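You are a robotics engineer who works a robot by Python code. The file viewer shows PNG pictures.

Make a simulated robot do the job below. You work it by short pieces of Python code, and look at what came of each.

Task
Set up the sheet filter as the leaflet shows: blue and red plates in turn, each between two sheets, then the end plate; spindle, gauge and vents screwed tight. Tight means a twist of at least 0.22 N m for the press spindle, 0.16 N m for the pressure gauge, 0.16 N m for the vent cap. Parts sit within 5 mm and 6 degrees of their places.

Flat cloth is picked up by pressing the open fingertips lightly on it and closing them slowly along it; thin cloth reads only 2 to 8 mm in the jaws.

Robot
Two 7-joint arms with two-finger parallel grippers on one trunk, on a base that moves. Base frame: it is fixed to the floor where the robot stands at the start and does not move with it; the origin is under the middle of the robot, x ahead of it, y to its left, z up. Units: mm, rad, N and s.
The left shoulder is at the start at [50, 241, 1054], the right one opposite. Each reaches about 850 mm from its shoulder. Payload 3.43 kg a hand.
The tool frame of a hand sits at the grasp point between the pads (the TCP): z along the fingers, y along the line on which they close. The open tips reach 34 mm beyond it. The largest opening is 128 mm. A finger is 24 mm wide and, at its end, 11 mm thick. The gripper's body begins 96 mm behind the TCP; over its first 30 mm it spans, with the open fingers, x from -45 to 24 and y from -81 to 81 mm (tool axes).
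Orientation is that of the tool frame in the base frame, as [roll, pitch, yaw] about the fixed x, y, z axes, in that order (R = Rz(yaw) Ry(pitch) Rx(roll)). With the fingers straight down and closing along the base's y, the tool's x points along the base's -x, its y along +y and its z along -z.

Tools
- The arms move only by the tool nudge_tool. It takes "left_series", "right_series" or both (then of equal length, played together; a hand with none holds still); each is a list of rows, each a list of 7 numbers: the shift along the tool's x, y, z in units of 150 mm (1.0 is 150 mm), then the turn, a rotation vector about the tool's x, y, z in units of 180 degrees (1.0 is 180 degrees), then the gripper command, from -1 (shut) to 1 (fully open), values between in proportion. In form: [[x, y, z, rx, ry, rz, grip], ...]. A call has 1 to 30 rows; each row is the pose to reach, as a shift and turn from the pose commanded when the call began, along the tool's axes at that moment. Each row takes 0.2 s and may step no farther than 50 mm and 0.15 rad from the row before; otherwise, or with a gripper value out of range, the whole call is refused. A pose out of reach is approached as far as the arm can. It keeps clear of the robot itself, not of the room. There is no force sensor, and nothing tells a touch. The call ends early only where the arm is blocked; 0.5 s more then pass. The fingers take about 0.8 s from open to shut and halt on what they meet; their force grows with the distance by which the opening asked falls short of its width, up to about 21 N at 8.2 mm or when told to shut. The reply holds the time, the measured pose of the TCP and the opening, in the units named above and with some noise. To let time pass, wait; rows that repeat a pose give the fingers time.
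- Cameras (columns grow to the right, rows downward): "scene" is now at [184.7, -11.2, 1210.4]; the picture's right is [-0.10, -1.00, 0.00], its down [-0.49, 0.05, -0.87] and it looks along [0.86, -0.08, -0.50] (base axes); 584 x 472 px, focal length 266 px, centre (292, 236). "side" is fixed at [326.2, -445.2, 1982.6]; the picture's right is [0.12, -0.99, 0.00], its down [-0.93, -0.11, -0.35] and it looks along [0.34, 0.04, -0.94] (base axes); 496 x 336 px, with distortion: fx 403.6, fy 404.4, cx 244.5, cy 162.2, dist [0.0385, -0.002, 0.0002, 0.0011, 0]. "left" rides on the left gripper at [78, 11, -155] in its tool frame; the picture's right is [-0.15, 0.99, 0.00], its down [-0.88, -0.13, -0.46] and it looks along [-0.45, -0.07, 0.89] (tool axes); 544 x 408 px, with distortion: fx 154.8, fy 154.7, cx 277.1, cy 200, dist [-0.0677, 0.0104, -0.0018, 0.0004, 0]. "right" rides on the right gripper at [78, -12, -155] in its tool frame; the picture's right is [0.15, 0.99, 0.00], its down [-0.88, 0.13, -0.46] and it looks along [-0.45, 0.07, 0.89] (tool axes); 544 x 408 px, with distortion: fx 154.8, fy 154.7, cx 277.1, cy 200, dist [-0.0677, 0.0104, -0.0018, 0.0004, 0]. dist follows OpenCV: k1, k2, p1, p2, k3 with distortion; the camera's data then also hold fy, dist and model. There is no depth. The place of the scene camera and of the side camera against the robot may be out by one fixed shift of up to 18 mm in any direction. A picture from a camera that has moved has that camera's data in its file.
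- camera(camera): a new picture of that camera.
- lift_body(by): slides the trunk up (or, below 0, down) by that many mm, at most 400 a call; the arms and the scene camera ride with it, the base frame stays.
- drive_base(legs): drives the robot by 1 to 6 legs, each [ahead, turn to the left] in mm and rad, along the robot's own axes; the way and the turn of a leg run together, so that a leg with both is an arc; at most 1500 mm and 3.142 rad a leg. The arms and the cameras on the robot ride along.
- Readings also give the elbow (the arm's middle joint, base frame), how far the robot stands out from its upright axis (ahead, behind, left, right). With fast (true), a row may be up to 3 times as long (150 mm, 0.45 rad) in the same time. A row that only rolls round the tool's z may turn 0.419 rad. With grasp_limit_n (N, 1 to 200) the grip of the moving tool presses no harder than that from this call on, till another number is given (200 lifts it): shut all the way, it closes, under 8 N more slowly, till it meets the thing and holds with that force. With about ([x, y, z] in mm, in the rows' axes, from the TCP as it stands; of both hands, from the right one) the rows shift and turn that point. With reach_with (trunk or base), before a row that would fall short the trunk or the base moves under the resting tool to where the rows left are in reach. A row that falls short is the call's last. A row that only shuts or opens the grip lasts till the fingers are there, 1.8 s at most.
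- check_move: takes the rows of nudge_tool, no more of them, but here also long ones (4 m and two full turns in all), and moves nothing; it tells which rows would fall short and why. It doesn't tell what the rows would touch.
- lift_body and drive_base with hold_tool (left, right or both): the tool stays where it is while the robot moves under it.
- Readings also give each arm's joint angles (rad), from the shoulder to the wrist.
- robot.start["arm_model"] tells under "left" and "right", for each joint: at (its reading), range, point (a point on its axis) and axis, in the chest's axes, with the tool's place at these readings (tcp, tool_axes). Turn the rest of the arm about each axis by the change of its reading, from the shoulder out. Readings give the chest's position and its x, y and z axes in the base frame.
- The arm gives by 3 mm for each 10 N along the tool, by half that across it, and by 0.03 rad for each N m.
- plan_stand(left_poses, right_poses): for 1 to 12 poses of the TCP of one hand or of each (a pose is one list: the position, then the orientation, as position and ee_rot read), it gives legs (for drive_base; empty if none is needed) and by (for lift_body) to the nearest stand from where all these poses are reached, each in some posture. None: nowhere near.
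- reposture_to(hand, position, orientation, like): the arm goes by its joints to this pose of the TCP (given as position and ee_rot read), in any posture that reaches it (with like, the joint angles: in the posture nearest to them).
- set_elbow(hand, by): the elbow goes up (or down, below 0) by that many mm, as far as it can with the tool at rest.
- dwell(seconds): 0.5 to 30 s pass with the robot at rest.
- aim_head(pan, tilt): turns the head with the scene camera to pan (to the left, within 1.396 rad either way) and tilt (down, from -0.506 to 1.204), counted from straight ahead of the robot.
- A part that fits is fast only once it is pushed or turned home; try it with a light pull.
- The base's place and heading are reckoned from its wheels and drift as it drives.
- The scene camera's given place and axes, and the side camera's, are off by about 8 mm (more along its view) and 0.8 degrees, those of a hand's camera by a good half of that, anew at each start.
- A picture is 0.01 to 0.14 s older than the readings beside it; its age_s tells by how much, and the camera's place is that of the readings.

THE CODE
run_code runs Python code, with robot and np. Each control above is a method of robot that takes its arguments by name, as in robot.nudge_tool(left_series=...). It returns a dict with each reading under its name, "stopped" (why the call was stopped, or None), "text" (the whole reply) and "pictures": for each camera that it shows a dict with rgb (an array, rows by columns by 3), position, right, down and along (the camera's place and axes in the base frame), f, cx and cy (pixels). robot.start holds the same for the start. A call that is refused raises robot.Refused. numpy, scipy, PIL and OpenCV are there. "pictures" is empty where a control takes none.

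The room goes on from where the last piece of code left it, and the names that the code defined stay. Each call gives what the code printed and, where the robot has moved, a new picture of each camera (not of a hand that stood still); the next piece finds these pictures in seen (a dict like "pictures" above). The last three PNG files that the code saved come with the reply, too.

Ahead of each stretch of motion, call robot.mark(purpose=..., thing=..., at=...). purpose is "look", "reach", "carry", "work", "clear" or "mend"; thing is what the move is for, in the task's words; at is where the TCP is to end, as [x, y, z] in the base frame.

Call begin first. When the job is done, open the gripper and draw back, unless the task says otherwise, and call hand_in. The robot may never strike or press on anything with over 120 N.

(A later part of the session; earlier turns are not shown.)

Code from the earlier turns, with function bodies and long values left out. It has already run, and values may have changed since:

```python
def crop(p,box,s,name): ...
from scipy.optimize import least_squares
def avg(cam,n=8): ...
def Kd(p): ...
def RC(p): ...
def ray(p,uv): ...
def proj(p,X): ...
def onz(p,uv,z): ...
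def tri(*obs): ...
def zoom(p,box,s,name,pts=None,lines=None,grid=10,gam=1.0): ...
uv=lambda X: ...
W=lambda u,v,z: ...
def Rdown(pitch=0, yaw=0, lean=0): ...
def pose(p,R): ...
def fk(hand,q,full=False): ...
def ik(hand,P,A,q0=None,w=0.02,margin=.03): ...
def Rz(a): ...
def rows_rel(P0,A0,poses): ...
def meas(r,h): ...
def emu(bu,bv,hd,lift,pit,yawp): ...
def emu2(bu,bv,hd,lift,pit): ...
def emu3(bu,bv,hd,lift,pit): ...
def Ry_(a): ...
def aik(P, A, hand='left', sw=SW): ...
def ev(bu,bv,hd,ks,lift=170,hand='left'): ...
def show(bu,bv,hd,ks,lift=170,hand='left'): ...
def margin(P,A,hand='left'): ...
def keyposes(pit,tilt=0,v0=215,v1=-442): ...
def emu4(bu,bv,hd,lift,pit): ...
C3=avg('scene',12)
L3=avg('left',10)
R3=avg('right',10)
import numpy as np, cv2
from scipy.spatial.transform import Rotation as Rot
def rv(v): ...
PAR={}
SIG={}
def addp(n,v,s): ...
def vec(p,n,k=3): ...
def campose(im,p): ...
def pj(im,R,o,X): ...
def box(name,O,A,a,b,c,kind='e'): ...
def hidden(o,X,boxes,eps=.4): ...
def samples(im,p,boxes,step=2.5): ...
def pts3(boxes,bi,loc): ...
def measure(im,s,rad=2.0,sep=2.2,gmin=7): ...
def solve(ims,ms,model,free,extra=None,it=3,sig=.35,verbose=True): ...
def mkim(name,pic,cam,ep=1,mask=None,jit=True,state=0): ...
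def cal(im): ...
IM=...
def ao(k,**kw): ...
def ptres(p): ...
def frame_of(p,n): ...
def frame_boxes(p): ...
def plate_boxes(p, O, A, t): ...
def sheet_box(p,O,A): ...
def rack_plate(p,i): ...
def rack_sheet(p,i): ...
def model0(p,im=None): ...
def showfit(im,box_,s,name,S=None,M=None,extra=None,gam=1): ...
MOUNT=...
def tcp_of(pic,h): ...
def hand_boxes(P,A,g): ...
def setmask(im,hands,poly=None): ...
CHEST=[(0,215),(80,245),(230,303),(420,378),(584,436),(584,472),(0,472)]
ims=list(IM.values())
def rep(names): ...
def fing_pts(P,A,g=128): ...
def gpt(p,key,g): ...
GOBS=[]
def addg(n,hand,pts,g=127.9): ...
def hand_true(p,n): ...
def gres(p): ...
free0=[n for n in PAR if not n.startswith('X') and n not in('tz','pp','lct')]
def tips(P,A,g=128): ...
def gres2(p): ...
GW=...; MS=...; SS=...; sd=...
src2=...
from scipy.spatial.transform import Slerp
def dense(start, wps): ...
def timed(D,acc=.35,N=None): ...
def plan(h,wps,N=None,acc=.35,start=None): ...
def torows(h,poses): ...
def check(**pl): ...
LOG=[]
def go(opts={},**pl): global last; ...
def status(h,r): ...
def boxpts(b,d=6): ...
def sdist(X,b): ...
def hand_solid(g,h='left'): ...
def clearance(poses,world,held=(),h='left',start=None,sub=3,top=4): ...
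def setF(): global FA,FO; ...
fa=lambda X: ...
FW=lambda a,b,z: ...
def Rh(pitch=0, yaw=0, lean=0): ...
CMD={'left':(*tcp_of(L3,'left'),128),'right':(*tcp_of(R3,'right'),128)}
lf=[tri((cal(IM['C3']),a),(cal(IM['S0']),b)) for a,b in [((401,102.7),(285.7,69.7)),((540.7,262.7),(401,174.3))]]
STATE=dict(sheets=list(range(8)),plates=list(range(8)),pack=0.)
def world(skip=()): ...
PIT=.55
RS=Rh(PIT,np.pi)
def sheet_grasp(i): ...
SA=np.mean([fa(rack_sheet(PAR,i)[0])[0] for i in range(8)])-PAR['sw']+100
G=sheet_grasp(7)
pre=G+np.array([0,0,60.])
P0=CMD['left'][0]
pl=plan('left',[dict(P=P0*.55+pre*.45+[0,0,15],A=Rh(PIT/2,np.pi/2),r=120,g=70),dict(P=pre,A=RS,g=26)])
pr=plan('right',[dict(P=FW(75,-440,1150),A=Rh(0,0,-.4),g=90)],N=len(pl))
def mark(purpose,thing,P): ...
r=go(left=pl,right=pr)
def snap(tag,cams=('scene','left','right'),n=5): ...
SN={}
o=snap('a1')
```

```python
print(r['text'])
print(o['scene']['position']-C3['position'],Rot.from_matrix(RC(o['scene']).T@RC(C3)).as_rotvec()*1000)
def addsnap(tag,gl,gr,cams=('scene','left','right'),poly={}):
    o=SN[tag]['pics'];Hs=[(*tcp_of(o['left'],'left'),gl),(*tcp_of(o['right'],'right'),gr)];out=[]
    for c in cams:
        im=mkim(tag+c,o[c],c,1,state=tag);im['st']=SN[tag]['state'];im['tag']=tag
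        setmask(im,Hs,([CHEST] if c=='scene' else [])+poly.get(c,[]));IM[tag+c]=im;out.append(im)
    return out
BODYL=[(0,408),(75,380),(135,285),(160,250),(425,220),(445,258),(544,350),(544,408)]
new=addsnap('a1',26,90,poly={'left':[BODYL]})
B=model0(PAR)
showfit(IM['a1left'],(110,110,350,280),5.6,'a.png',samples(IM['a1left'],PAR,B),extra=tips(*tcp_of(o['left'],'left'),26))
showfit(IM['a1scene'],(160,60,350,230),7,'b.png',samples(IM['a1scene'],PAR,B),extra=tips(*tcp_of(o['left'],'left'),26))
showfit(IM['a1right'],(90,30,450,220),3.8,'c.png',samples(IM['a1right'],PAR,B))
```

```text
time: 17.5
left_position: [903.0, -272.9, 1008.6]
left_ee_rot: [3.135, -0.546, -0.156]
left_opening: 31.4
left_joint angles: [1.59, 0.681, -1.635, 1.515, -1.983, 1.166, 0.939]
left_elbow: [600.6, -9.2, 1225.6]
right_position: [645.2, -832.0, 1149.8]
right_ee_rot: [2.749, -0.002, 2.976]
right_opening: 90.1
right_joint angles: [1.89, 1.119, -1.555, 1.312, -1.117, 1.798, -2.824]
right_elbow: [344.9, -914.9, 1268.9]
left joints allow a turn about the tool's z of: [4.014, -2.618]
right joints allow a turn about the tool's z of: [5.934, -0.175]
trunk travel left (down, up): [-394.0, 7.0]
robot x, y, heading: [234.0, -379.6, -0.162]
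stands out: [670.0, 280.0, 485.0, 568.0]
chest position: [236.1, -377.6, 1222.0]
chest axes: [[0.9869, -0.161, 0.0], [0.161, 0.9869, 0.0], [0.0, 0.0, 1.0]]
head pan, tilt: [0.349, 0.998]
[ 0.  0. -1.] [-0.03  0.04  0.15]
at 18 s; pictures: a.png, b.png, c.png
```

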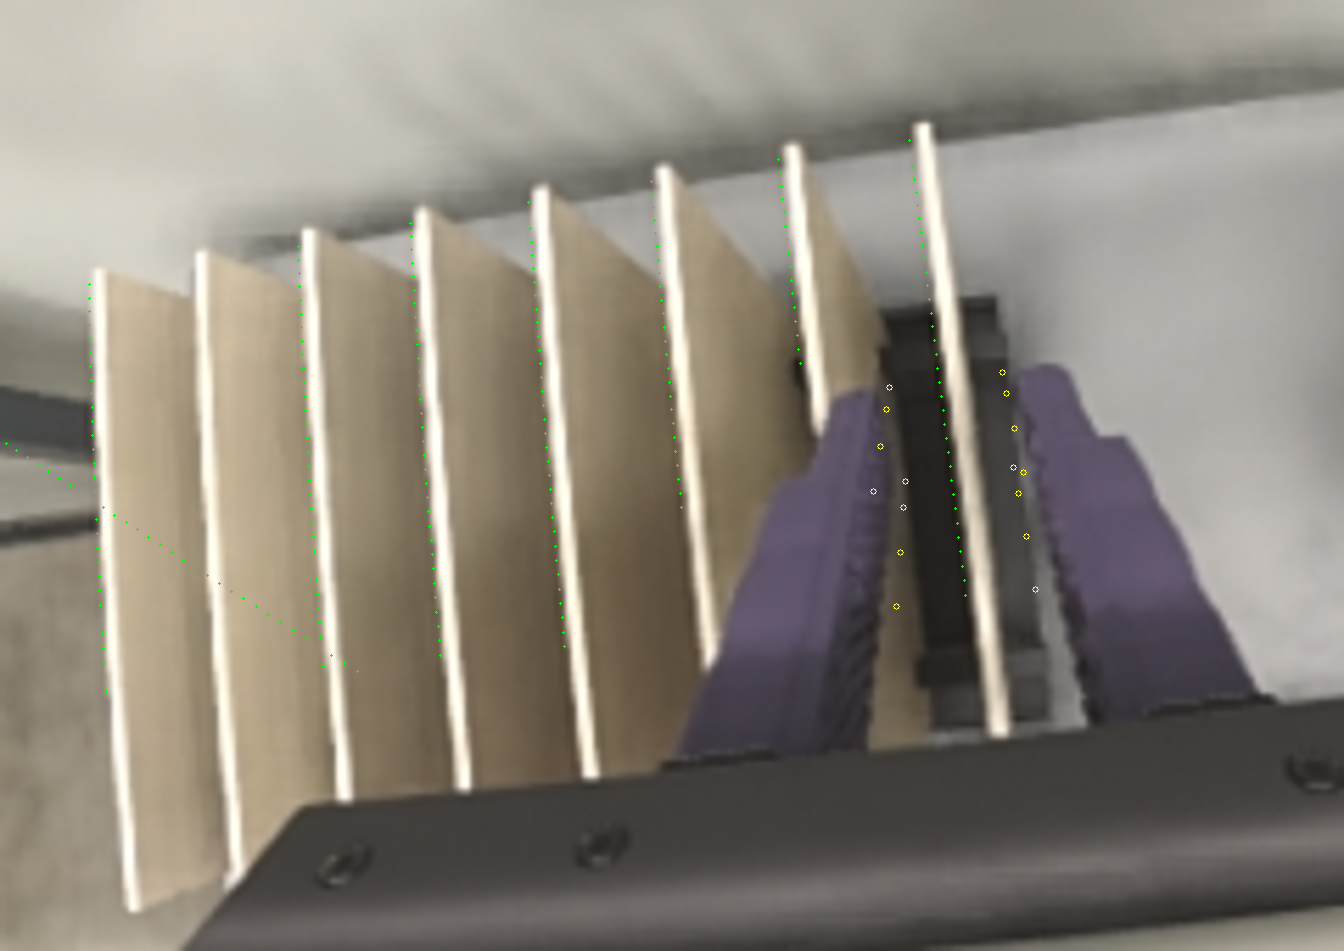

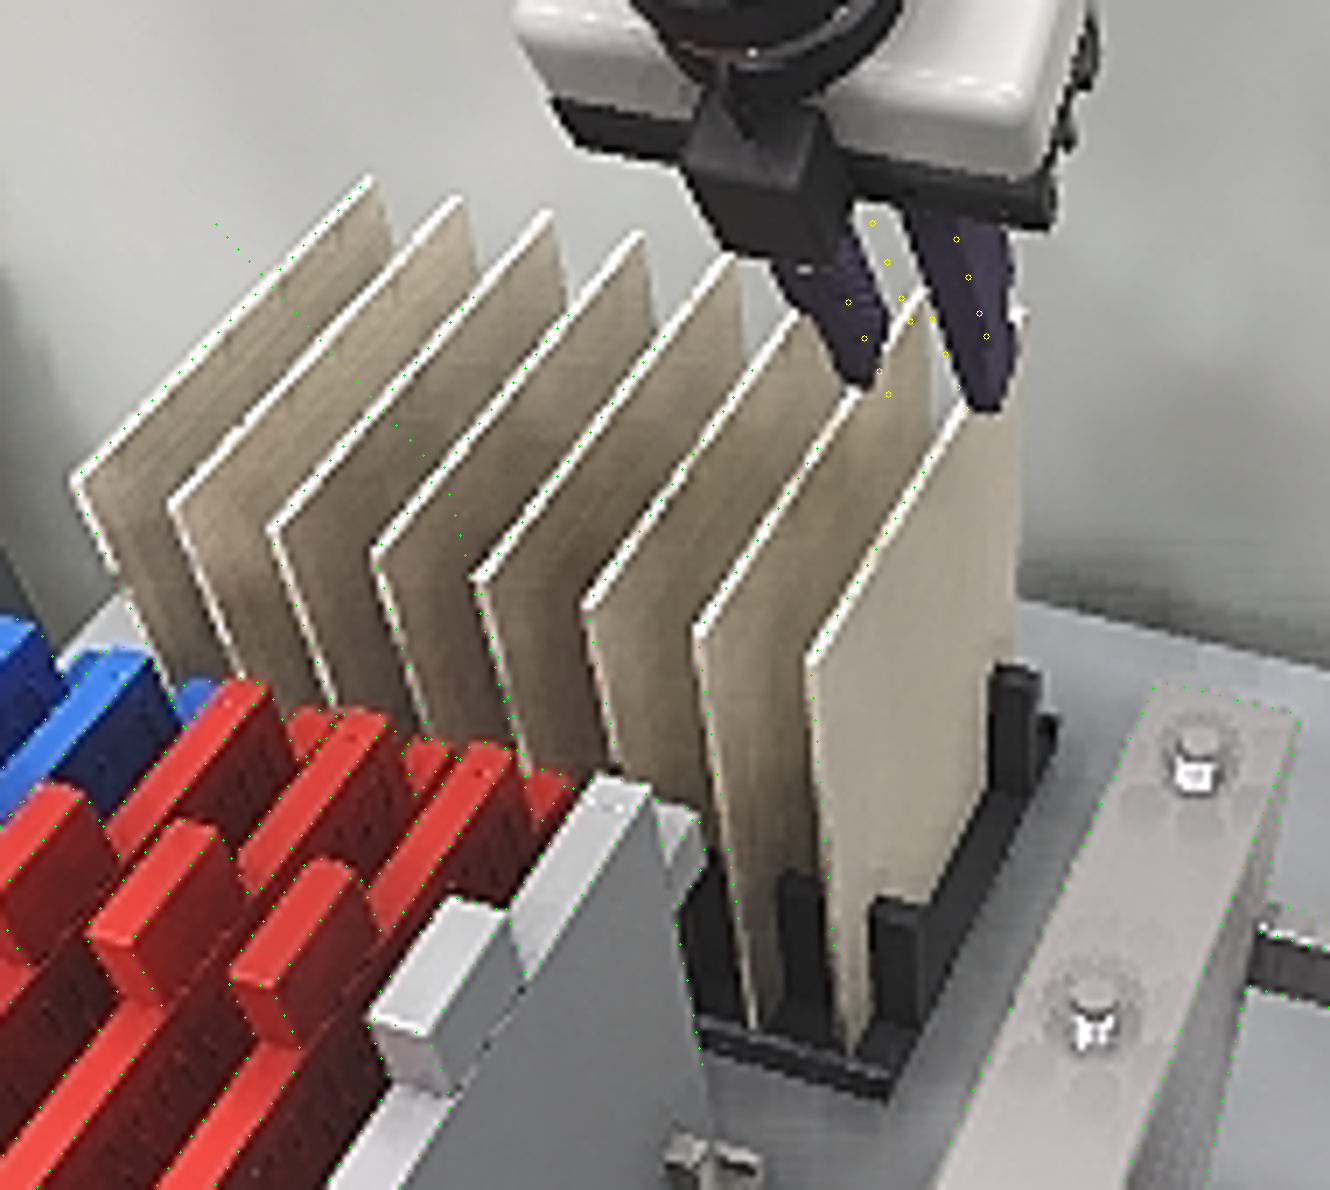

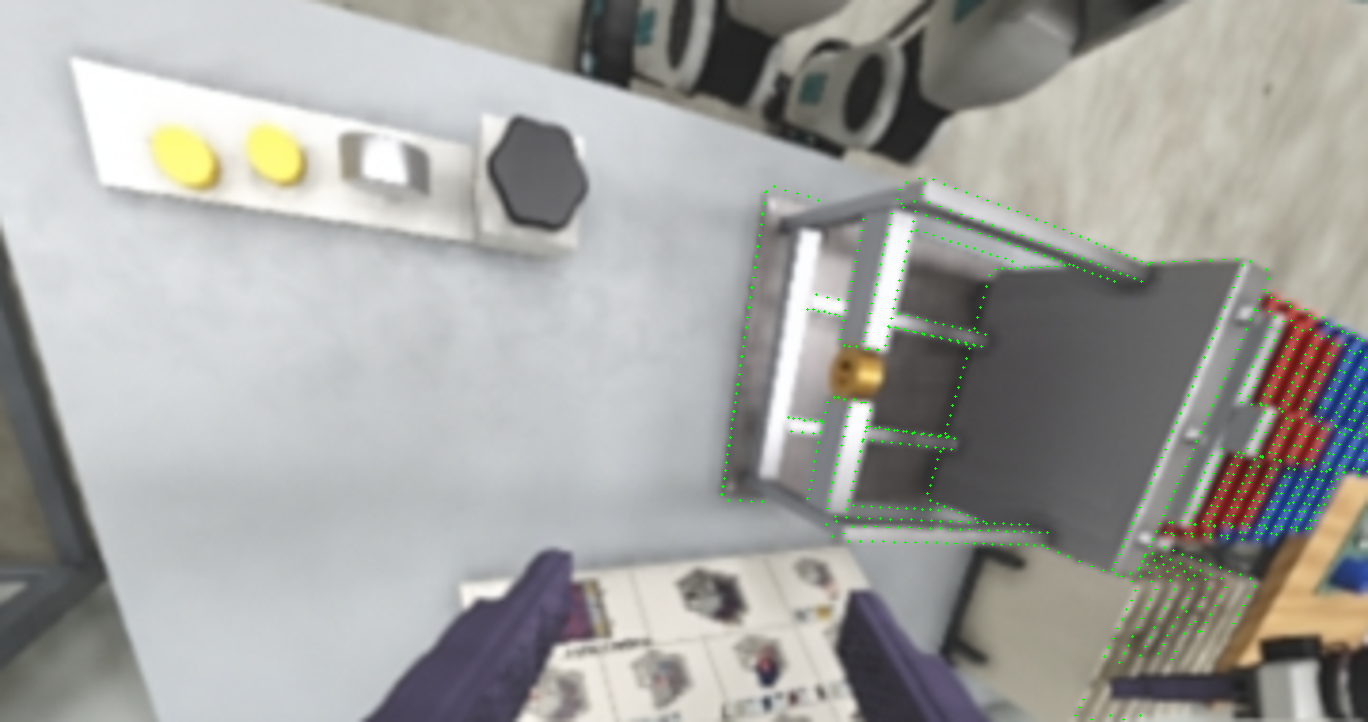

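```python
addp('sy1',0,.004);addp('sy2',0,.004)
for k,v in (('a',30),('b',54),('c',-29),('d',-53)): addp('scy'+k,v,3)
def gpt(p,key,g):
    k,a,b=key
    if k=='t': return np.array([b*p['fx'],a*(g/2+p['fy']),p['fz']])
    return np.array([p['scx'],p['scy'+{(1,1):'a',(1,2):'b',(-1,1):'c',(-1,2):'d'}[a,b]],p['scz']])
s=open('ba.py').read()
s=s.replace("""                if ax==1: continue
                combos=[(0,s) if i==1 else (s,0) for s in(-1,1)]
""","""                if ax==1: combos=[(-1,1),(1,1)] if ol[2]>b['h'][2] else []
                else:
                    oa=2-ax;sb=1 if ol[1]>0 else -1;combos=[]
                    for s in(-1,1):
                        y=0 if s*ol[oa]>b['h'][oa] else sb
                        combos.append((y,s) if i==1 else (s,y))
""").replace("if L<3 or L>3000: continue","if (L<3 and not(b['kind']=='r' and ax==1 and L>1.3)) or L>3000: continue").replace("ridge=np.array([boxes[b]['kind']=='r' for b in bi[ok]],bool)","ridge=(np.array([boxes[b]['kind']=='r' for b in bi[ok]],bool)&(loc[ok][:,1]==0)&(ax[ok]!=1))")
open('ba.py','w').write(s)
exec(s[s.index('def samples'):])
MOUNT['left'][0]=np.array([77.8,11.2,-155.2])
for i in range(8):
    for k,sg in(('su',.3),('sl',.001),('sy',.001),('pu',.3),('pl',.001),('py',.001)): addp(k+str(i),0,sg)
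for im in IM.values():
    if im['cam'] in('left','right'):
        for i in range(3): SIG[f"{im['name']}_t{i}"]=.7;SIG[f"{im['name']}_r{i}"]=.002
    if im['cam']=='scene':
        for i in range(3): SIG[f"{im['name']}_t{i}"]=.2;SIG[f"{im['name']}_r{i}"]=.0003
cv2.fillPoly(IM['a1scene']['mask'],[np.array([(0,0),(320,0),(320,90),(235,85),(190,60),(60,70),(0,100)])],1)
PAR['a1left_t1']=3
def fit(ims,model,free,rads=(1.5,1.2),sig=.6,extra=None):
    global sd,SS,MS
    for rad in rads:
        SS=[samples(im,PAR,model(PAR,im)) for im in ims]; MS=[measure(im,s,rad) if s is not None else None for im,s in zip(ims,SS)]
        sd=solve(ims,MS,model,free,extra=extra,it=2,sig=sig)
ims=list(IM.values());free0=[n for n in PAR if not n.startswith('X') and n not in('tz','pp','lct')]
fit(ims,model0,free0,(2,1.4,1.2),extra=gres)
def report():
    rep([n for n in free0 if not any(n.startswith(k+'_') for k in IM) and not n[-1].isdigit()]+['cb0'])
    for k in('pv','sv'): rep([k+str(i) for i in range(8)])
    for c in('scene','side','left','right'): rep([c+k+str(i) for k in('_t','_r') for i in range(3)])
    rep(['shift0','shift1','shift2','od0','od1','od2'])
    for n in IM:
        if n+'_t0' in PAR and IM[n]['cam']!='scene': print(n,vec(PAR,n+'_t')@FA,vec(PAR,n+'_r')*1000)
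report();print((gres(PAR).reshape(-1,2)/4).T)
k=[im['name'] for im in ims].index('a1left')
showfit(IM['a1left'],(110,110,350,280),5.6,'a.png',SS[k],MS[k],extra=tips(*hand_true(PAR,'a1left'),31))
```

```text
n 10797 med px 0.125
n 10727 med px 0.106
n 10663 med px 0.104
F_u=692.5(0.6) F_v=-281.6(0.5) F_yaw=-7.0(1.2) hw=116.8(0.3) hT=38.5(0.2) hz=999.6(0.7) ri=102.6(0.2) rw=11.9(0.2) rt=933.3(0.7) rh=23.5(0.3) rl=235.3(0.5) li=45.3(0.2) lw=11.4(0.3) lt=788.4(0.8) bw=133.5(0.9) bt=746.1(1.5) cbw=18.8(0.3) ct=905.9(0.8) P_u=680.8(0.8) P_v=197.8(1.0) P_yaw=-6.8(1.1) pw=99.8(0.2) pt=946.7(0.7) pth=13.8(0.1) eth=17.7(0.2) tw=21.3(0.1) tt=974.4(0.7) ew=123.8(0.3) et=914.6(0.8) eb=892.8(0.8) S_u=945.7(0.9) S_v=137.5(1.0) S_yaw=-6.7(1.9) sw=100.1(0.4) st=946.5(0.8) fx=11.6(0.2) fy=1.0(0.4) fz=34.1(0.6) scx=22.7(0.5) scz=-104.8(0.7) scya=30.1(0.5) scyb=54.5(0.6) scyc=-29.2(0.3) scyd=-53.6(0.4) cb0=216.1(0.3)
pv0=0.4(0.8) pv1=-41.6(0.7) pv2=-83.6(0.7) pv3=-125.7(0.7) pv4=-167.6(0.7) pv5=-209.7(0.7) pv6=-251.7(0.7) pv7=-293.8(0.7)
sv0=-0.9(0.8) sv1=-38.9(0.8) sv2=-77.1(0.7) sv3=-115.1(0.7) sv4=-153.2(0.7) sv5=-191.2(0.8) sv6=-229.2(0.8) sv7=-267.2(0.8)
scene_t0=6.7(2.8) scene_t1=-0.0(1.9) scene_t2=-3.6(1.8) scene_r0=3.9(0.8) scene_r1=13.2(0.8) scene_r2=-2.5(0.7)
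side_t0=9.5(2.4) side_t1=13.8(2.9) side_t2=-1.0(1.9) side_r0=2.2(2.4) side_r1=-8.2(2.1) side_r2=-7.8(1.1)
left_t0=-3.6(0.4) left_t1=1.7(0.5) left_t2=0.6(0.8) left_r0=2.7(1.8) left_r1=-2.1(1.4) left_r2=1.9(1.6)
right_t0=1.8(0.4) right_t1=-0.7(0.5) right_t2=6.7(0.8) right_r0=-2.3(1.6) right_r1=-1.2(1.3) right_r2=-6.3(1.5)
shift0=-11.3(0.9) shift1=-5.3(2.9) shift2=-1.1(2.7) od0=4.8(0.8) od1=-6.7(0.7) od2=-6.5(0.8)
L3 [ 0.04 -0.05 -0.61] [ 0.31 -0.09 -0.22]
R3 [ 0.28 -0.43 -0.01] [ 0.19  0.03 -0.36]
R0 [-0.07  0.15  0.03] [-0.22 -0.61 -0.27]
L0 [0.03 0.02 0.01] [ 0.13 -0.02  0.17]
R1 [-0.09 -0.04  0.08] [-0.13  0.49 -0.64]
L1 [ 0.01  0.09 -0.06] [-0.09 -0.56 -0.22]
a1left [-0.1   0.57 -0.22] [0.08 0.33 0.58]
a1right [ 0.   -0.12  0.27] [-0.21 -0.1   0.27]
[[-3.88 -3.43 -2.36 -2.45 -1.59 -1.83 -2.28 -0.62  0.11 -1.05  0.02 -0.13  0.08 -0.   -0.1  -0.03 -0.91 -0.01 -0.03 -0.6   0.07 -0.02 -0.12  0.16  0.37 -0.39]
 [-0.47 -0.15  0.02  0.17  0.28 -0.    0.12  0.06 -0.14 -0.08 -0.03 -0.19 -0.    0.15 -0.09  0.04 -0.49 -0.48 -0.08 -0.08 -0.21 -0.04  0.24 -0.43 -1.32  0.79]]
at 18 s; pictures: a.png
```

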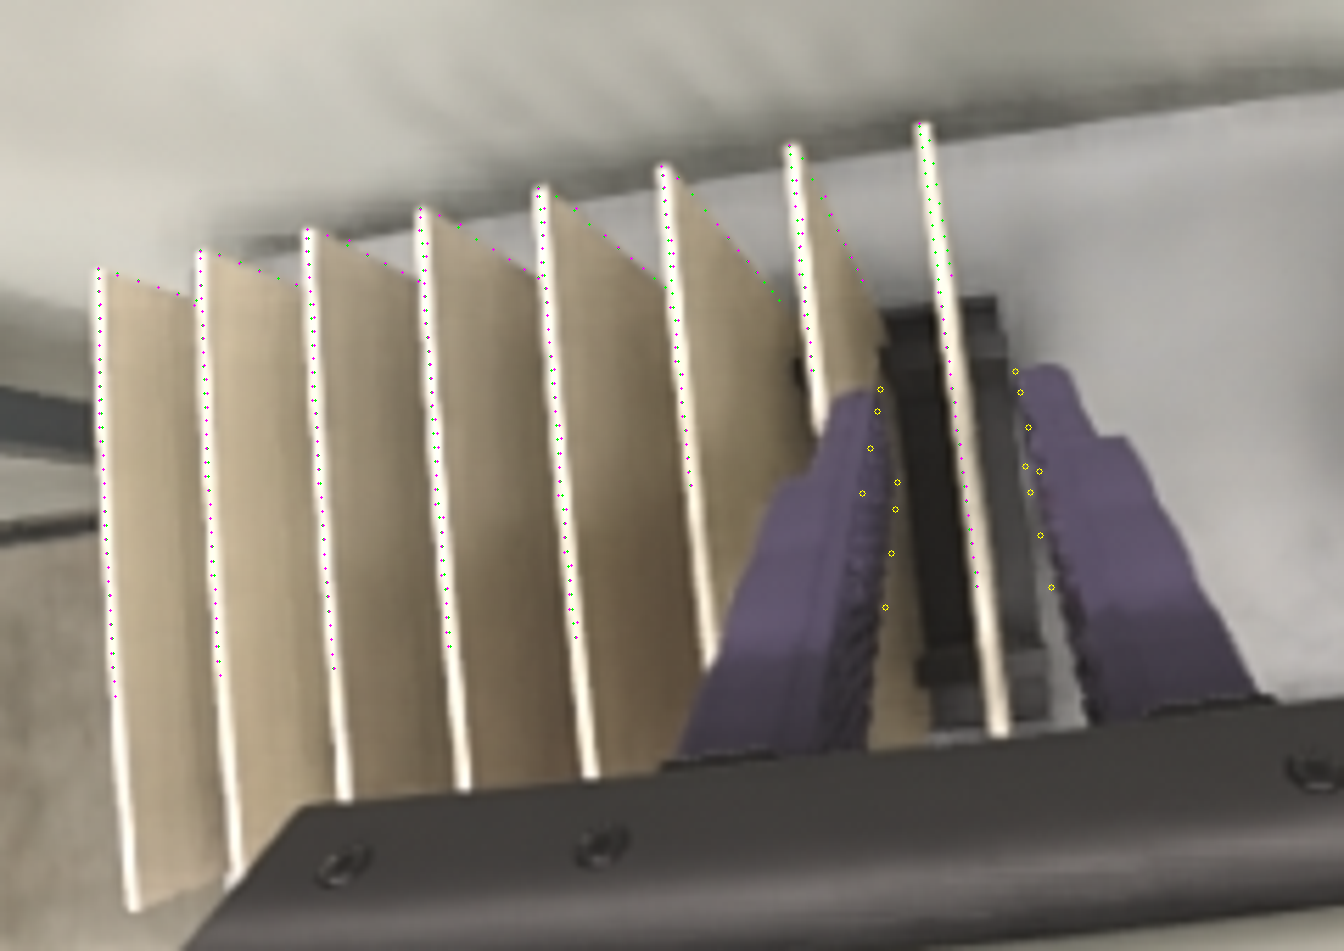

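```python
s=open('mv.py').read().replace("np.interp(ss,cum,gs),","np.array([gs[i+1] for i in idx],float),").replace("float(np.interp(x,t,g)))","float(g[min(np.searchsorted(t,x),len(g)-1)]))")
open('mv.py','w').write(s); _L=LOG; exec(s); LOG=_L
setF()
SA=np.mean([fa(rack_sheet(PAR,i)[0])[0] for i in range(8)]); print(SA,[fa(rack_sheet(PAR,i)[0]) for i in(0,7)],[fa(rack_plate(PAR,i)[0]) for i in(0,7)])
RS=Rh(PIT,np.pi);RP=Rh(0,np.pi/2)
def actual(h='left'):
    return tcp_of(robot.camera(camera=h)['pictures'][h],h)
def offs(h='left'):
    P,A=actual(h); return CMD[h][0]-P,CMD[h][1]@A.T
def shut(h,g,opts={}):
    return go(opts,**{h:[(CMD[h][0],CMD[h][1],g)]})
dP,dR=offs(); print(dP@FA,Rot.from_matrix(dR).as_rotvec()@FA*1000)
G=sheet_grasp(7)
pl=plan('left',[dict(P=G+dP,A=dR@RS,g=26,v=30)])
print(len(pl),clearance(pl,world(skip=[('s',7)])))
go(left=pl)
P,A=actual();print('before closing',(P-G)@FA,Rot.from_matrix(A@RS.T).as_rotvec()@FA*1000)
o=snap('a2',n=3)
B=model0(PAR)
addsnap('a2',26,90,cams=('left',),poly={'left':[BODYL]})
showfit(IM['a2left'],(170,90,370,260),6,'a.png',samples(IM['a2left'],PAR,B),extra=tips(P,A,26))
```

```text
250.37317666503904 [array([250.31, 419.96, 946.47]), array([250.4 , 153.68, 946.47])] [array([-15.07, 479.68, 946.71]), array([-15.02, 185.49, 946.71])]
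[ 1.67  2.39 -0.01] [ 6.4  -4.97 -2.04]
4 [(('finger', 'sheet6'), 0.7, 3), (('tip', 'sheet6'), 8.9, 3), (('finger', 'sheet5'), 38.6, 3), (('tip', 'sheet5'), 46.9, 3)]
left t 18.7 at [240.5  156.09 948.5 ] err [-1.55  0.02 -1.97] rot [ 0.93  4.94 -0.29] open 26.8 q [ 1.48  0.67 -1.67  1.49 -2.08  1.07  0.98] chest 1222.0
before closing [-0.39  2.41 -2.2 ] [ 5.26  0.75 -5.3 ]
at 19 s; pictures: scene, left, side, a.png
```

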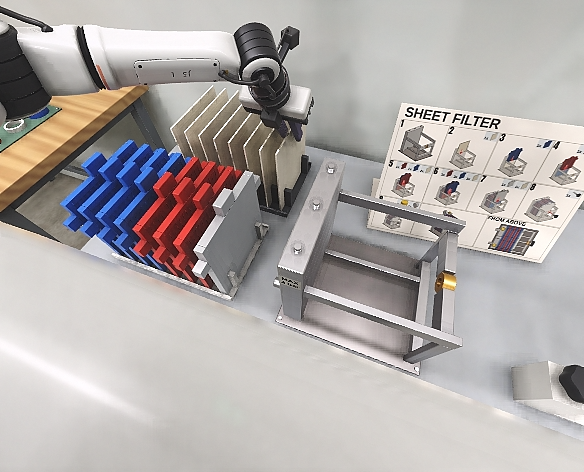

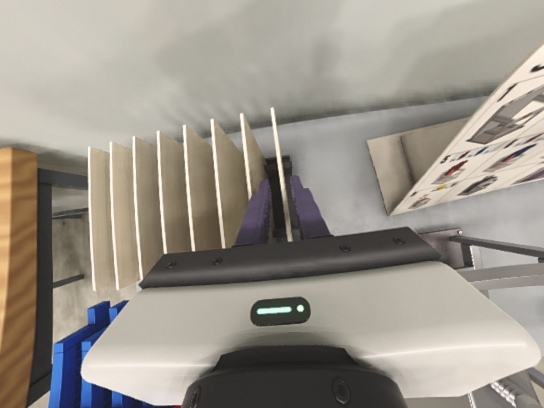

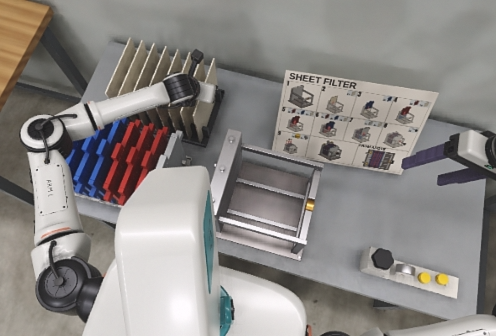

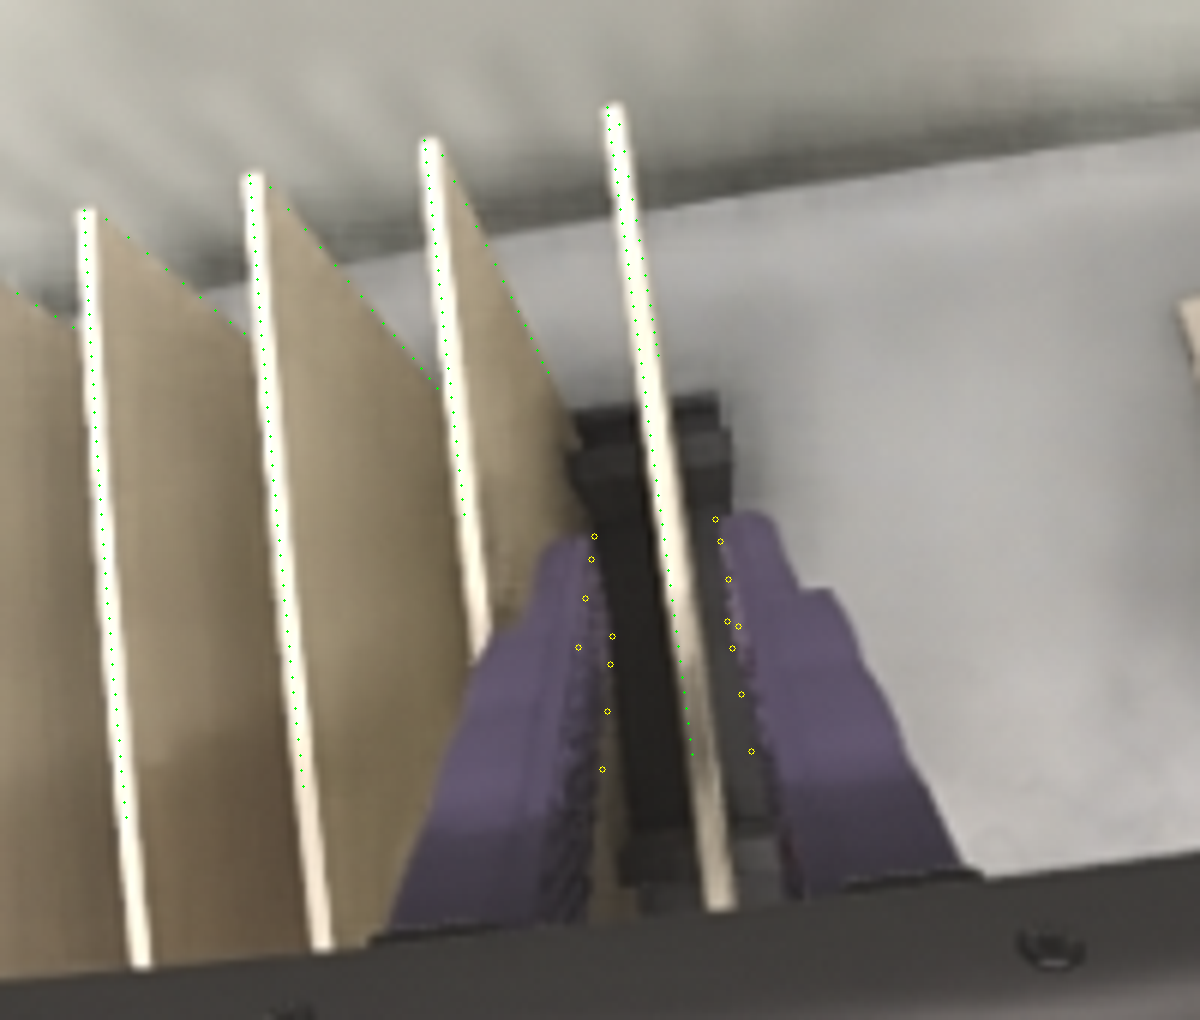

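```python
P1=CMD['left'][0]+FA@np.array([0,-3.4,0]);A1=FA@rv([-.004,0,.004])@FA.T@CMD['left'][1]
go(left=[(P1,A1,26),(P1,A1,0)])
P,A=actual();print('closed',(P-G)@FA,Rot.from_matrix(A@RS.T).as_rotvec()@FA*1000)
o=snap('a3',n=3)
addsnap('a3',4,90,cams=('left',),poly={'left':[BODYL]})
showfit(IM['a3left'],(170,90,370,260),6,'a.png',samples(IM['a3left'],PAR,B),extra=tips(P,A,4))
```

```text
left t 19.6 at [240.97 152.02 948.8 ] err [-1.08 -0.65 -1.67] rot [1.5  5.96 1.6 ] open 3.0 q [ 1.49  0.66 -1.67  1.49 -2.09  1.07  0.99] chest 1222.0
closed [-0.65 -1.89 -0.91] [4.35 1.   3.52]
at 20 s; pictures: scene, left, side, a.png
```

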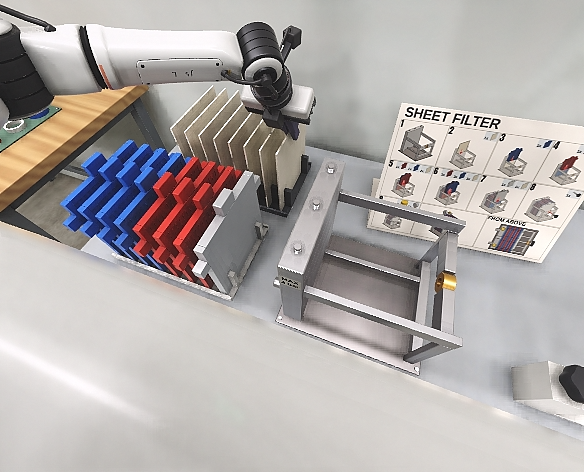

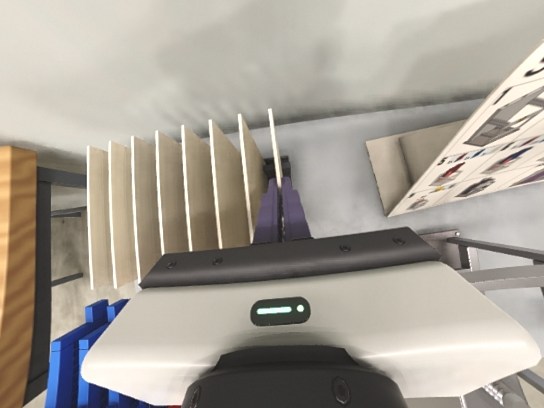

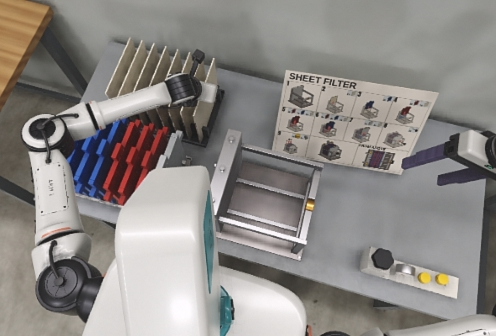

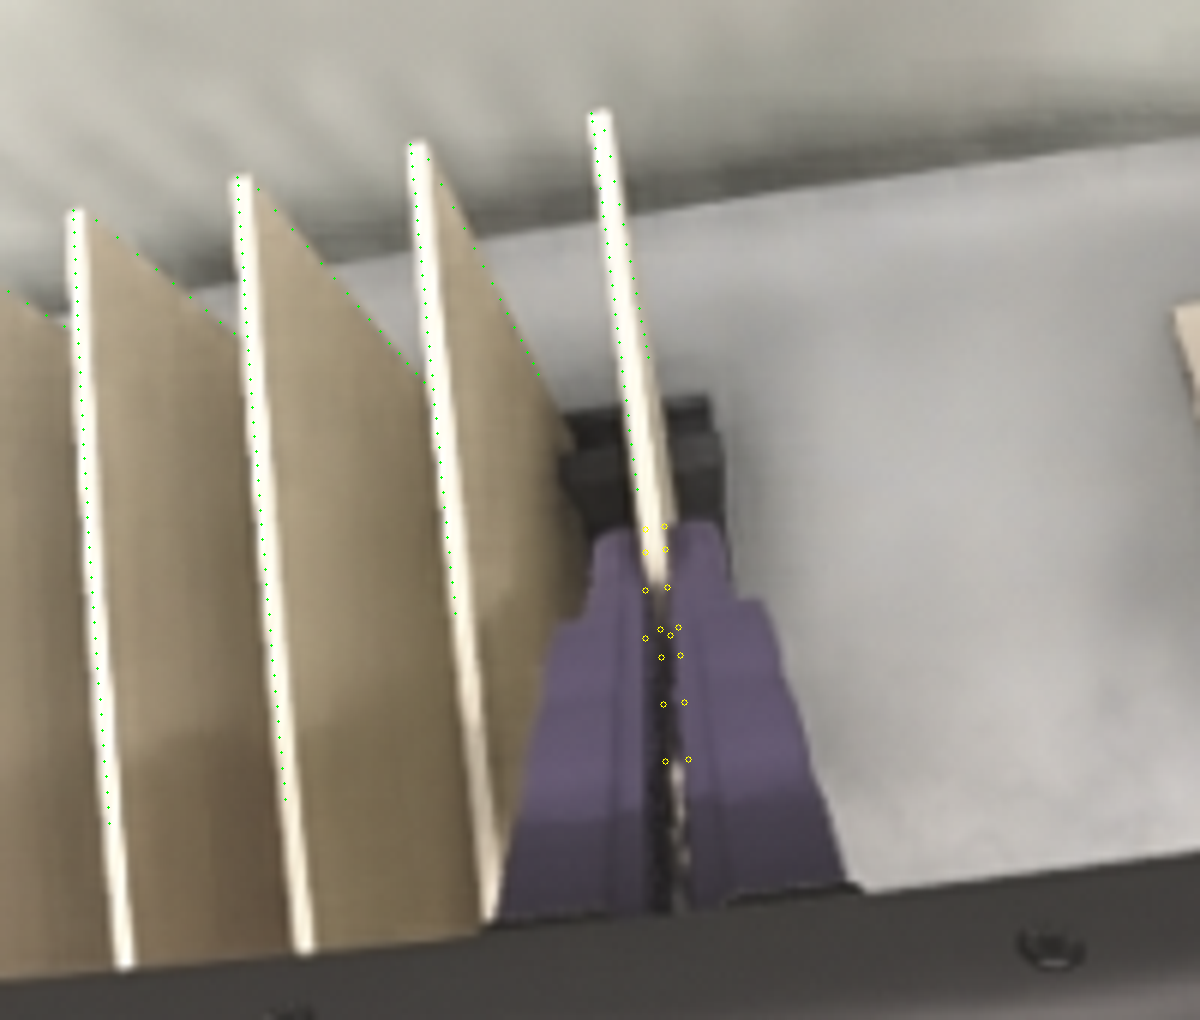

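```python
def hold(Ph,Ah,Po,Ao): return Ah.T@(Po-Ph),Ah.T@Ao
def hand_for(Po,Ao):
    Ah=Ao@HELD[1].T; return Po-Ah@HELD[0],Ah
def ow(a,b,z,Ao=None,**k):
    P,A=hand_for(FW(a,b,z),FA if Ao is None else Ao); return dict(P=P,A=A,**k)
def held_boxes(kind):
    return sheet_box(PAR,*HELD) if kind=='s' else plate_boxes(PAR,*HELD,18 if kind=='e' else 14)
TILT=.07; AT=FA@rv([-TILT,0,0]); DT=28
HELD=hold(G+FA@np.array([-.5,0,-1.4]),FA@rv([0,.001,0])@FA.T@RS,FW(SA,fa(G)[1],PAR['st']),FA)
print(HELD, (AT@np.array([0,0,-200.]))@FA)
STATE['sheets'].remove(7)
def carry_sheet(b0):
    bt=-DT-STATE['pack']
    return [ow(SA,b0,1130,r=110),ow(170,min(b0-60,90),1232,r=60),ow(20,bt+10,1232,AT,r=45),ow(0,bt,1190,AT,r=20),ow(0,bt,1146,AT,v=30)]
pl=plan('left',carry_sheet(fa(G)[1]-1.5))
print(len(pl),check(left=pl),clearance(pl,world(),held_boxes('s'),top=6))
print(np.array([fa(p[0]+p[1]@HELD[0]) for p in pl]))
```

```text
(array([ 7.6, -0. ,  7.7]), array([[ 0.85, -0.  ,  0.52],
       [-0.  , -1.  , -0.  ],
       [ 0.52,  0.  , -0.85]])) [   0.    -13.99 -199.51]
16 every row is in reach [(('sh', 'table'), 8.7, 0), (('sh', 'rail'), 13.1, 15), (('finger', 'sheet6'), 17.2, 0), (('sh', 'stud'), 19.3, 10), (('tip', 'sheet6'), 25.4, 0), (('sh', 'head'), 31.6, 11)]
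[[ 252.47  152.68  955.47]
 [ 252.2   152.61  978.08]
 [ 251.75  152.5  1015.77]
 [ 249.66  151.17 1061.14]
 [ 242.92  146.19 1105.78]
 [ 229.59  136.04 1147.94]
 [ 207.84  119.28 1183.97]
 [ 179.99   98.01 1212.73]
 [ 146.03   72.87 1229.01]
 [ 109.32   46.31 1232.  ]
 [  72.4    19.72 1232.  ]
 [  35.47   -6.62 1229.75]
 [   7.44  -24.28 1205.54]
 [   0.2   -27.9  1176.06]
 [  -0.    -28.   1153.55]
 [  -0.    -28.   1146.  ]]
at 20 s; pictures: scene, side
```

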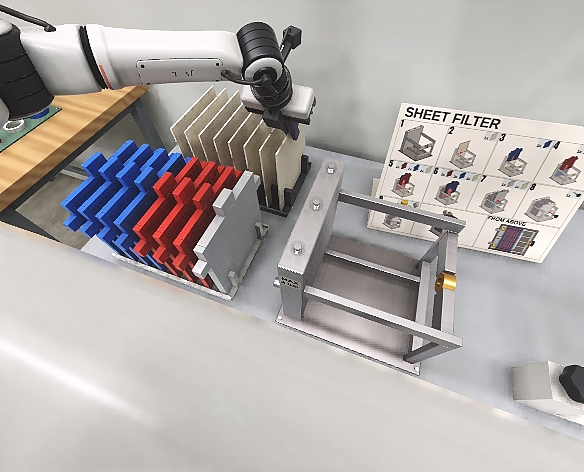

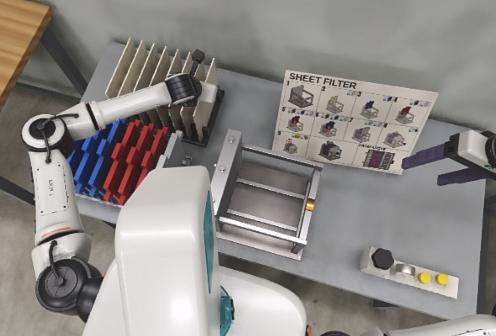

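```python
def up(dz,h='left',**k): return dict(P=CMD[h][0]+[0,0,dz],A=CMD[h][1],**k)
def carry_sheet(b0):
    bt=-DT-STATE['pack']
    return [up(190,r=100),ow(170,min(b0-60,90),1236,r=60),ow(20,bt+10,1236,AT,r=45),ow(0,bt,1190,AT,r=20),ow(0,bt,1146,AT,v=30)]
pl=plan('left',carry_sheet(fa(G)[1]-1.5)); print(clearance(pl,world(),held_boxes('s')))
mark('carry','filter sheet',ow(0,-DT,987,AT)['P'])
go(left=pl)
o=snap('a4',cams=('scene','left','right','side'),n=5)
P,A=actual(); print('sheet top by readings',fa(P+A@HELD[0]),Rot.from_matrix(A@HELD[1]@AT.T).as_rotvec()@FA*1000)
```

```text
[(('sh', 'table'), 8.8, 0), (('sh', 'rail'), 13.1, 15), (('finger', 'sheet6'), 17.3, 0), (('sh', 'stud'), 23.3, 10)]
left t 23.2 at [ -13.47  -28.61 1148.1 ] err [-2.97 -0.8  -0.49] rot [ 0.13  5.51 -3.38] open 3.0 q [ 1.97  0.38 -1.45  2.17 -1.66  1.64  1.81] chest 1222.3
sheet top by readings [  -3.24  -31.93 1144.88] [ 0.35  7.11 -5.13]
at 23 s; pictures: scene, left, side
```

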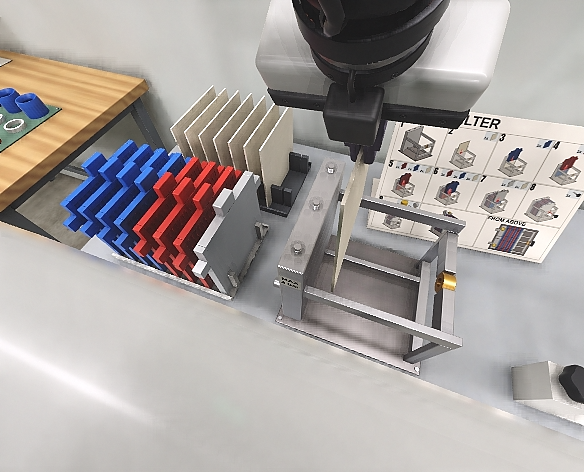

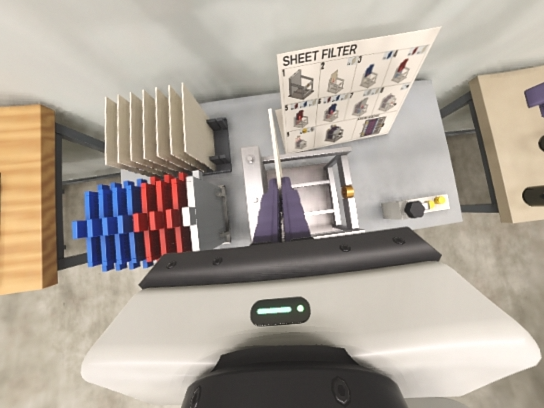

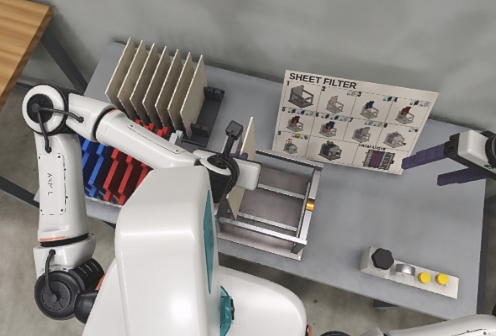

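```python
def model1(p,im):
    st=im.get('st',dict(sheets=list(range(8)),plates=list(range(8)),pack=0));B=frame_boxes(p)
    for i in st['plates']: B+=plate_boxes(p,*rack_plate(p,i),p['eth'] if i==7 else p['pth'])
    for i in st['sheets']: B+=sheet_box(p,*rack_sheet(p,i))
    O,A=frame_of(p,'P');B.append(box('prack',O,A,(-108,108),(-320,20),(p['tz'],p['tz']+70),kind='o'))
    O,A=frame_of(p,'S');B.append(box('srack',O,A,(-108,108),(-290,20),(p['tz'],p['tz']+70),kind='o'))
    O,A=frame_of(p,'F')
    if st['pack']>0:
        B+=[box('pack',O,A,(-102,102),(-st['pack']-1,0),(786,989),kind='o'),box('pack',O,A,(-24,24),(-st['pack']-1,0),(786,1017),kind='o'),box('pack',O,A,(-126,126),(-st['pack']-1,0),(930,958),kind='o')]
    for n,kind in OBJ.get(im.get('tag'),[]):
        Po,Ao=objpose(p,n); bs=sheet_box(p,Po,Ao) if kind=='s' else plate_boxes(p,Po,Ao,p['eth'] if kind=='e' else p['pth'])
        B+=[dict(b,name=n) for b in bs]
    return B
OBJ={};OB0={}
def objpose(p,n): return OB0[n][0]+FA@vec(p,n+'_t'),FA@rv(vec(p,n+'_r'))@FA.T@OB0[n][1]
def addobj(tag,n,kind,P,A,st=3,sr=.01):
    OBJ[tag]=[x for x in OBJ.get(tag,[]) if x[0]!=n]+[(n,kind)];OB0[n]=(P,A)
    for i in range(3): addp(f'{n}_t{i}',0,st);addp(f'{n}_r{i}',0,sr)
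    return [n+k+str(i) for k in('_t','_r') for i in range(3)]
def loosen(ims_):
    fr=[]
    for im in ims_:
        if im['cam']=='side': continue
        for i in range(3):
            SIG[f"{im['name']}_t{i}"]=1.0 if im['cam']!='scene' else .5;SIG[f"{im['name']}_r{i}"]=.003 if im['cam']!='scene' else .0004
            fr+=[f"{im['name']}_t{i}",f"{im['name']}_r{i}"]
    return fr
HEADP=[(112,336),(115,200),(135,183),(155,165),(208,163),(218,230),(220,268),(300,290),(310,336)]
new=addsnap('a4',4,90,cams=('scene','left','right','side'),poly={'left':[BODYL],'side':[HEADP,[(20,80),(110,100),(230,150),(230,200),(150,190),(70,140),(80,336),(20,336)]]})
fr=addobj('a4','h4','s',P+A@HELD[0],A@HELD[1])+loosen(new)
fit(new,model1,fr,(2,1.4,1.2))
def objrep(n):
    Po,Ao=objpose(PAR,n); print(n,'top',fa(Po),'bottom',fa(Po+Ao@[0,0,-200.]),'rot',Rot.from_matrix(FA.T@Ao).as_rotvec()*1000,'sd',vec(sd,n+'_t'),vec(sd,n+'_r')*1000)
objrep('h4')
for im in new[:3]: print(im['name'],vec(PAR,im['name']+'_t')@FA,vec(PAR,im['name']+'_r')*1000)
showfit(new[0],(270,130,470,360),5.5,'a.png',SS[0],MS[0])
showfit(new[2],(280,60,450,200),8,'b.png',SS[2],MS[2])
showfit(new[1],(210,90,380,250),7,'c.png',SS[1],MS[1])
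```

```text
n 3533 med px 0.104
n 3514 med px 0.101
n 3493 med px 0.1
h4 top [  -3.47  -30.33 1146.47] bottom [ -5.91 -44.68 947.  ] rot [-71.72  12.66  12.16] sd [0.94 0.28 0.58] [2.31 4.78 2.28]
a4scene [-0.04  0.08 -0.06] [-0.01 -0.    0.01]
a4left [-0.33  1.31 -0.21] [1.22 0.82 1.47]
a4right [-0.01 -0.03  0.22] [-0.27  0.11 -0.3 ]
at 23 s; pictures: a.png, b.png, c.png
```

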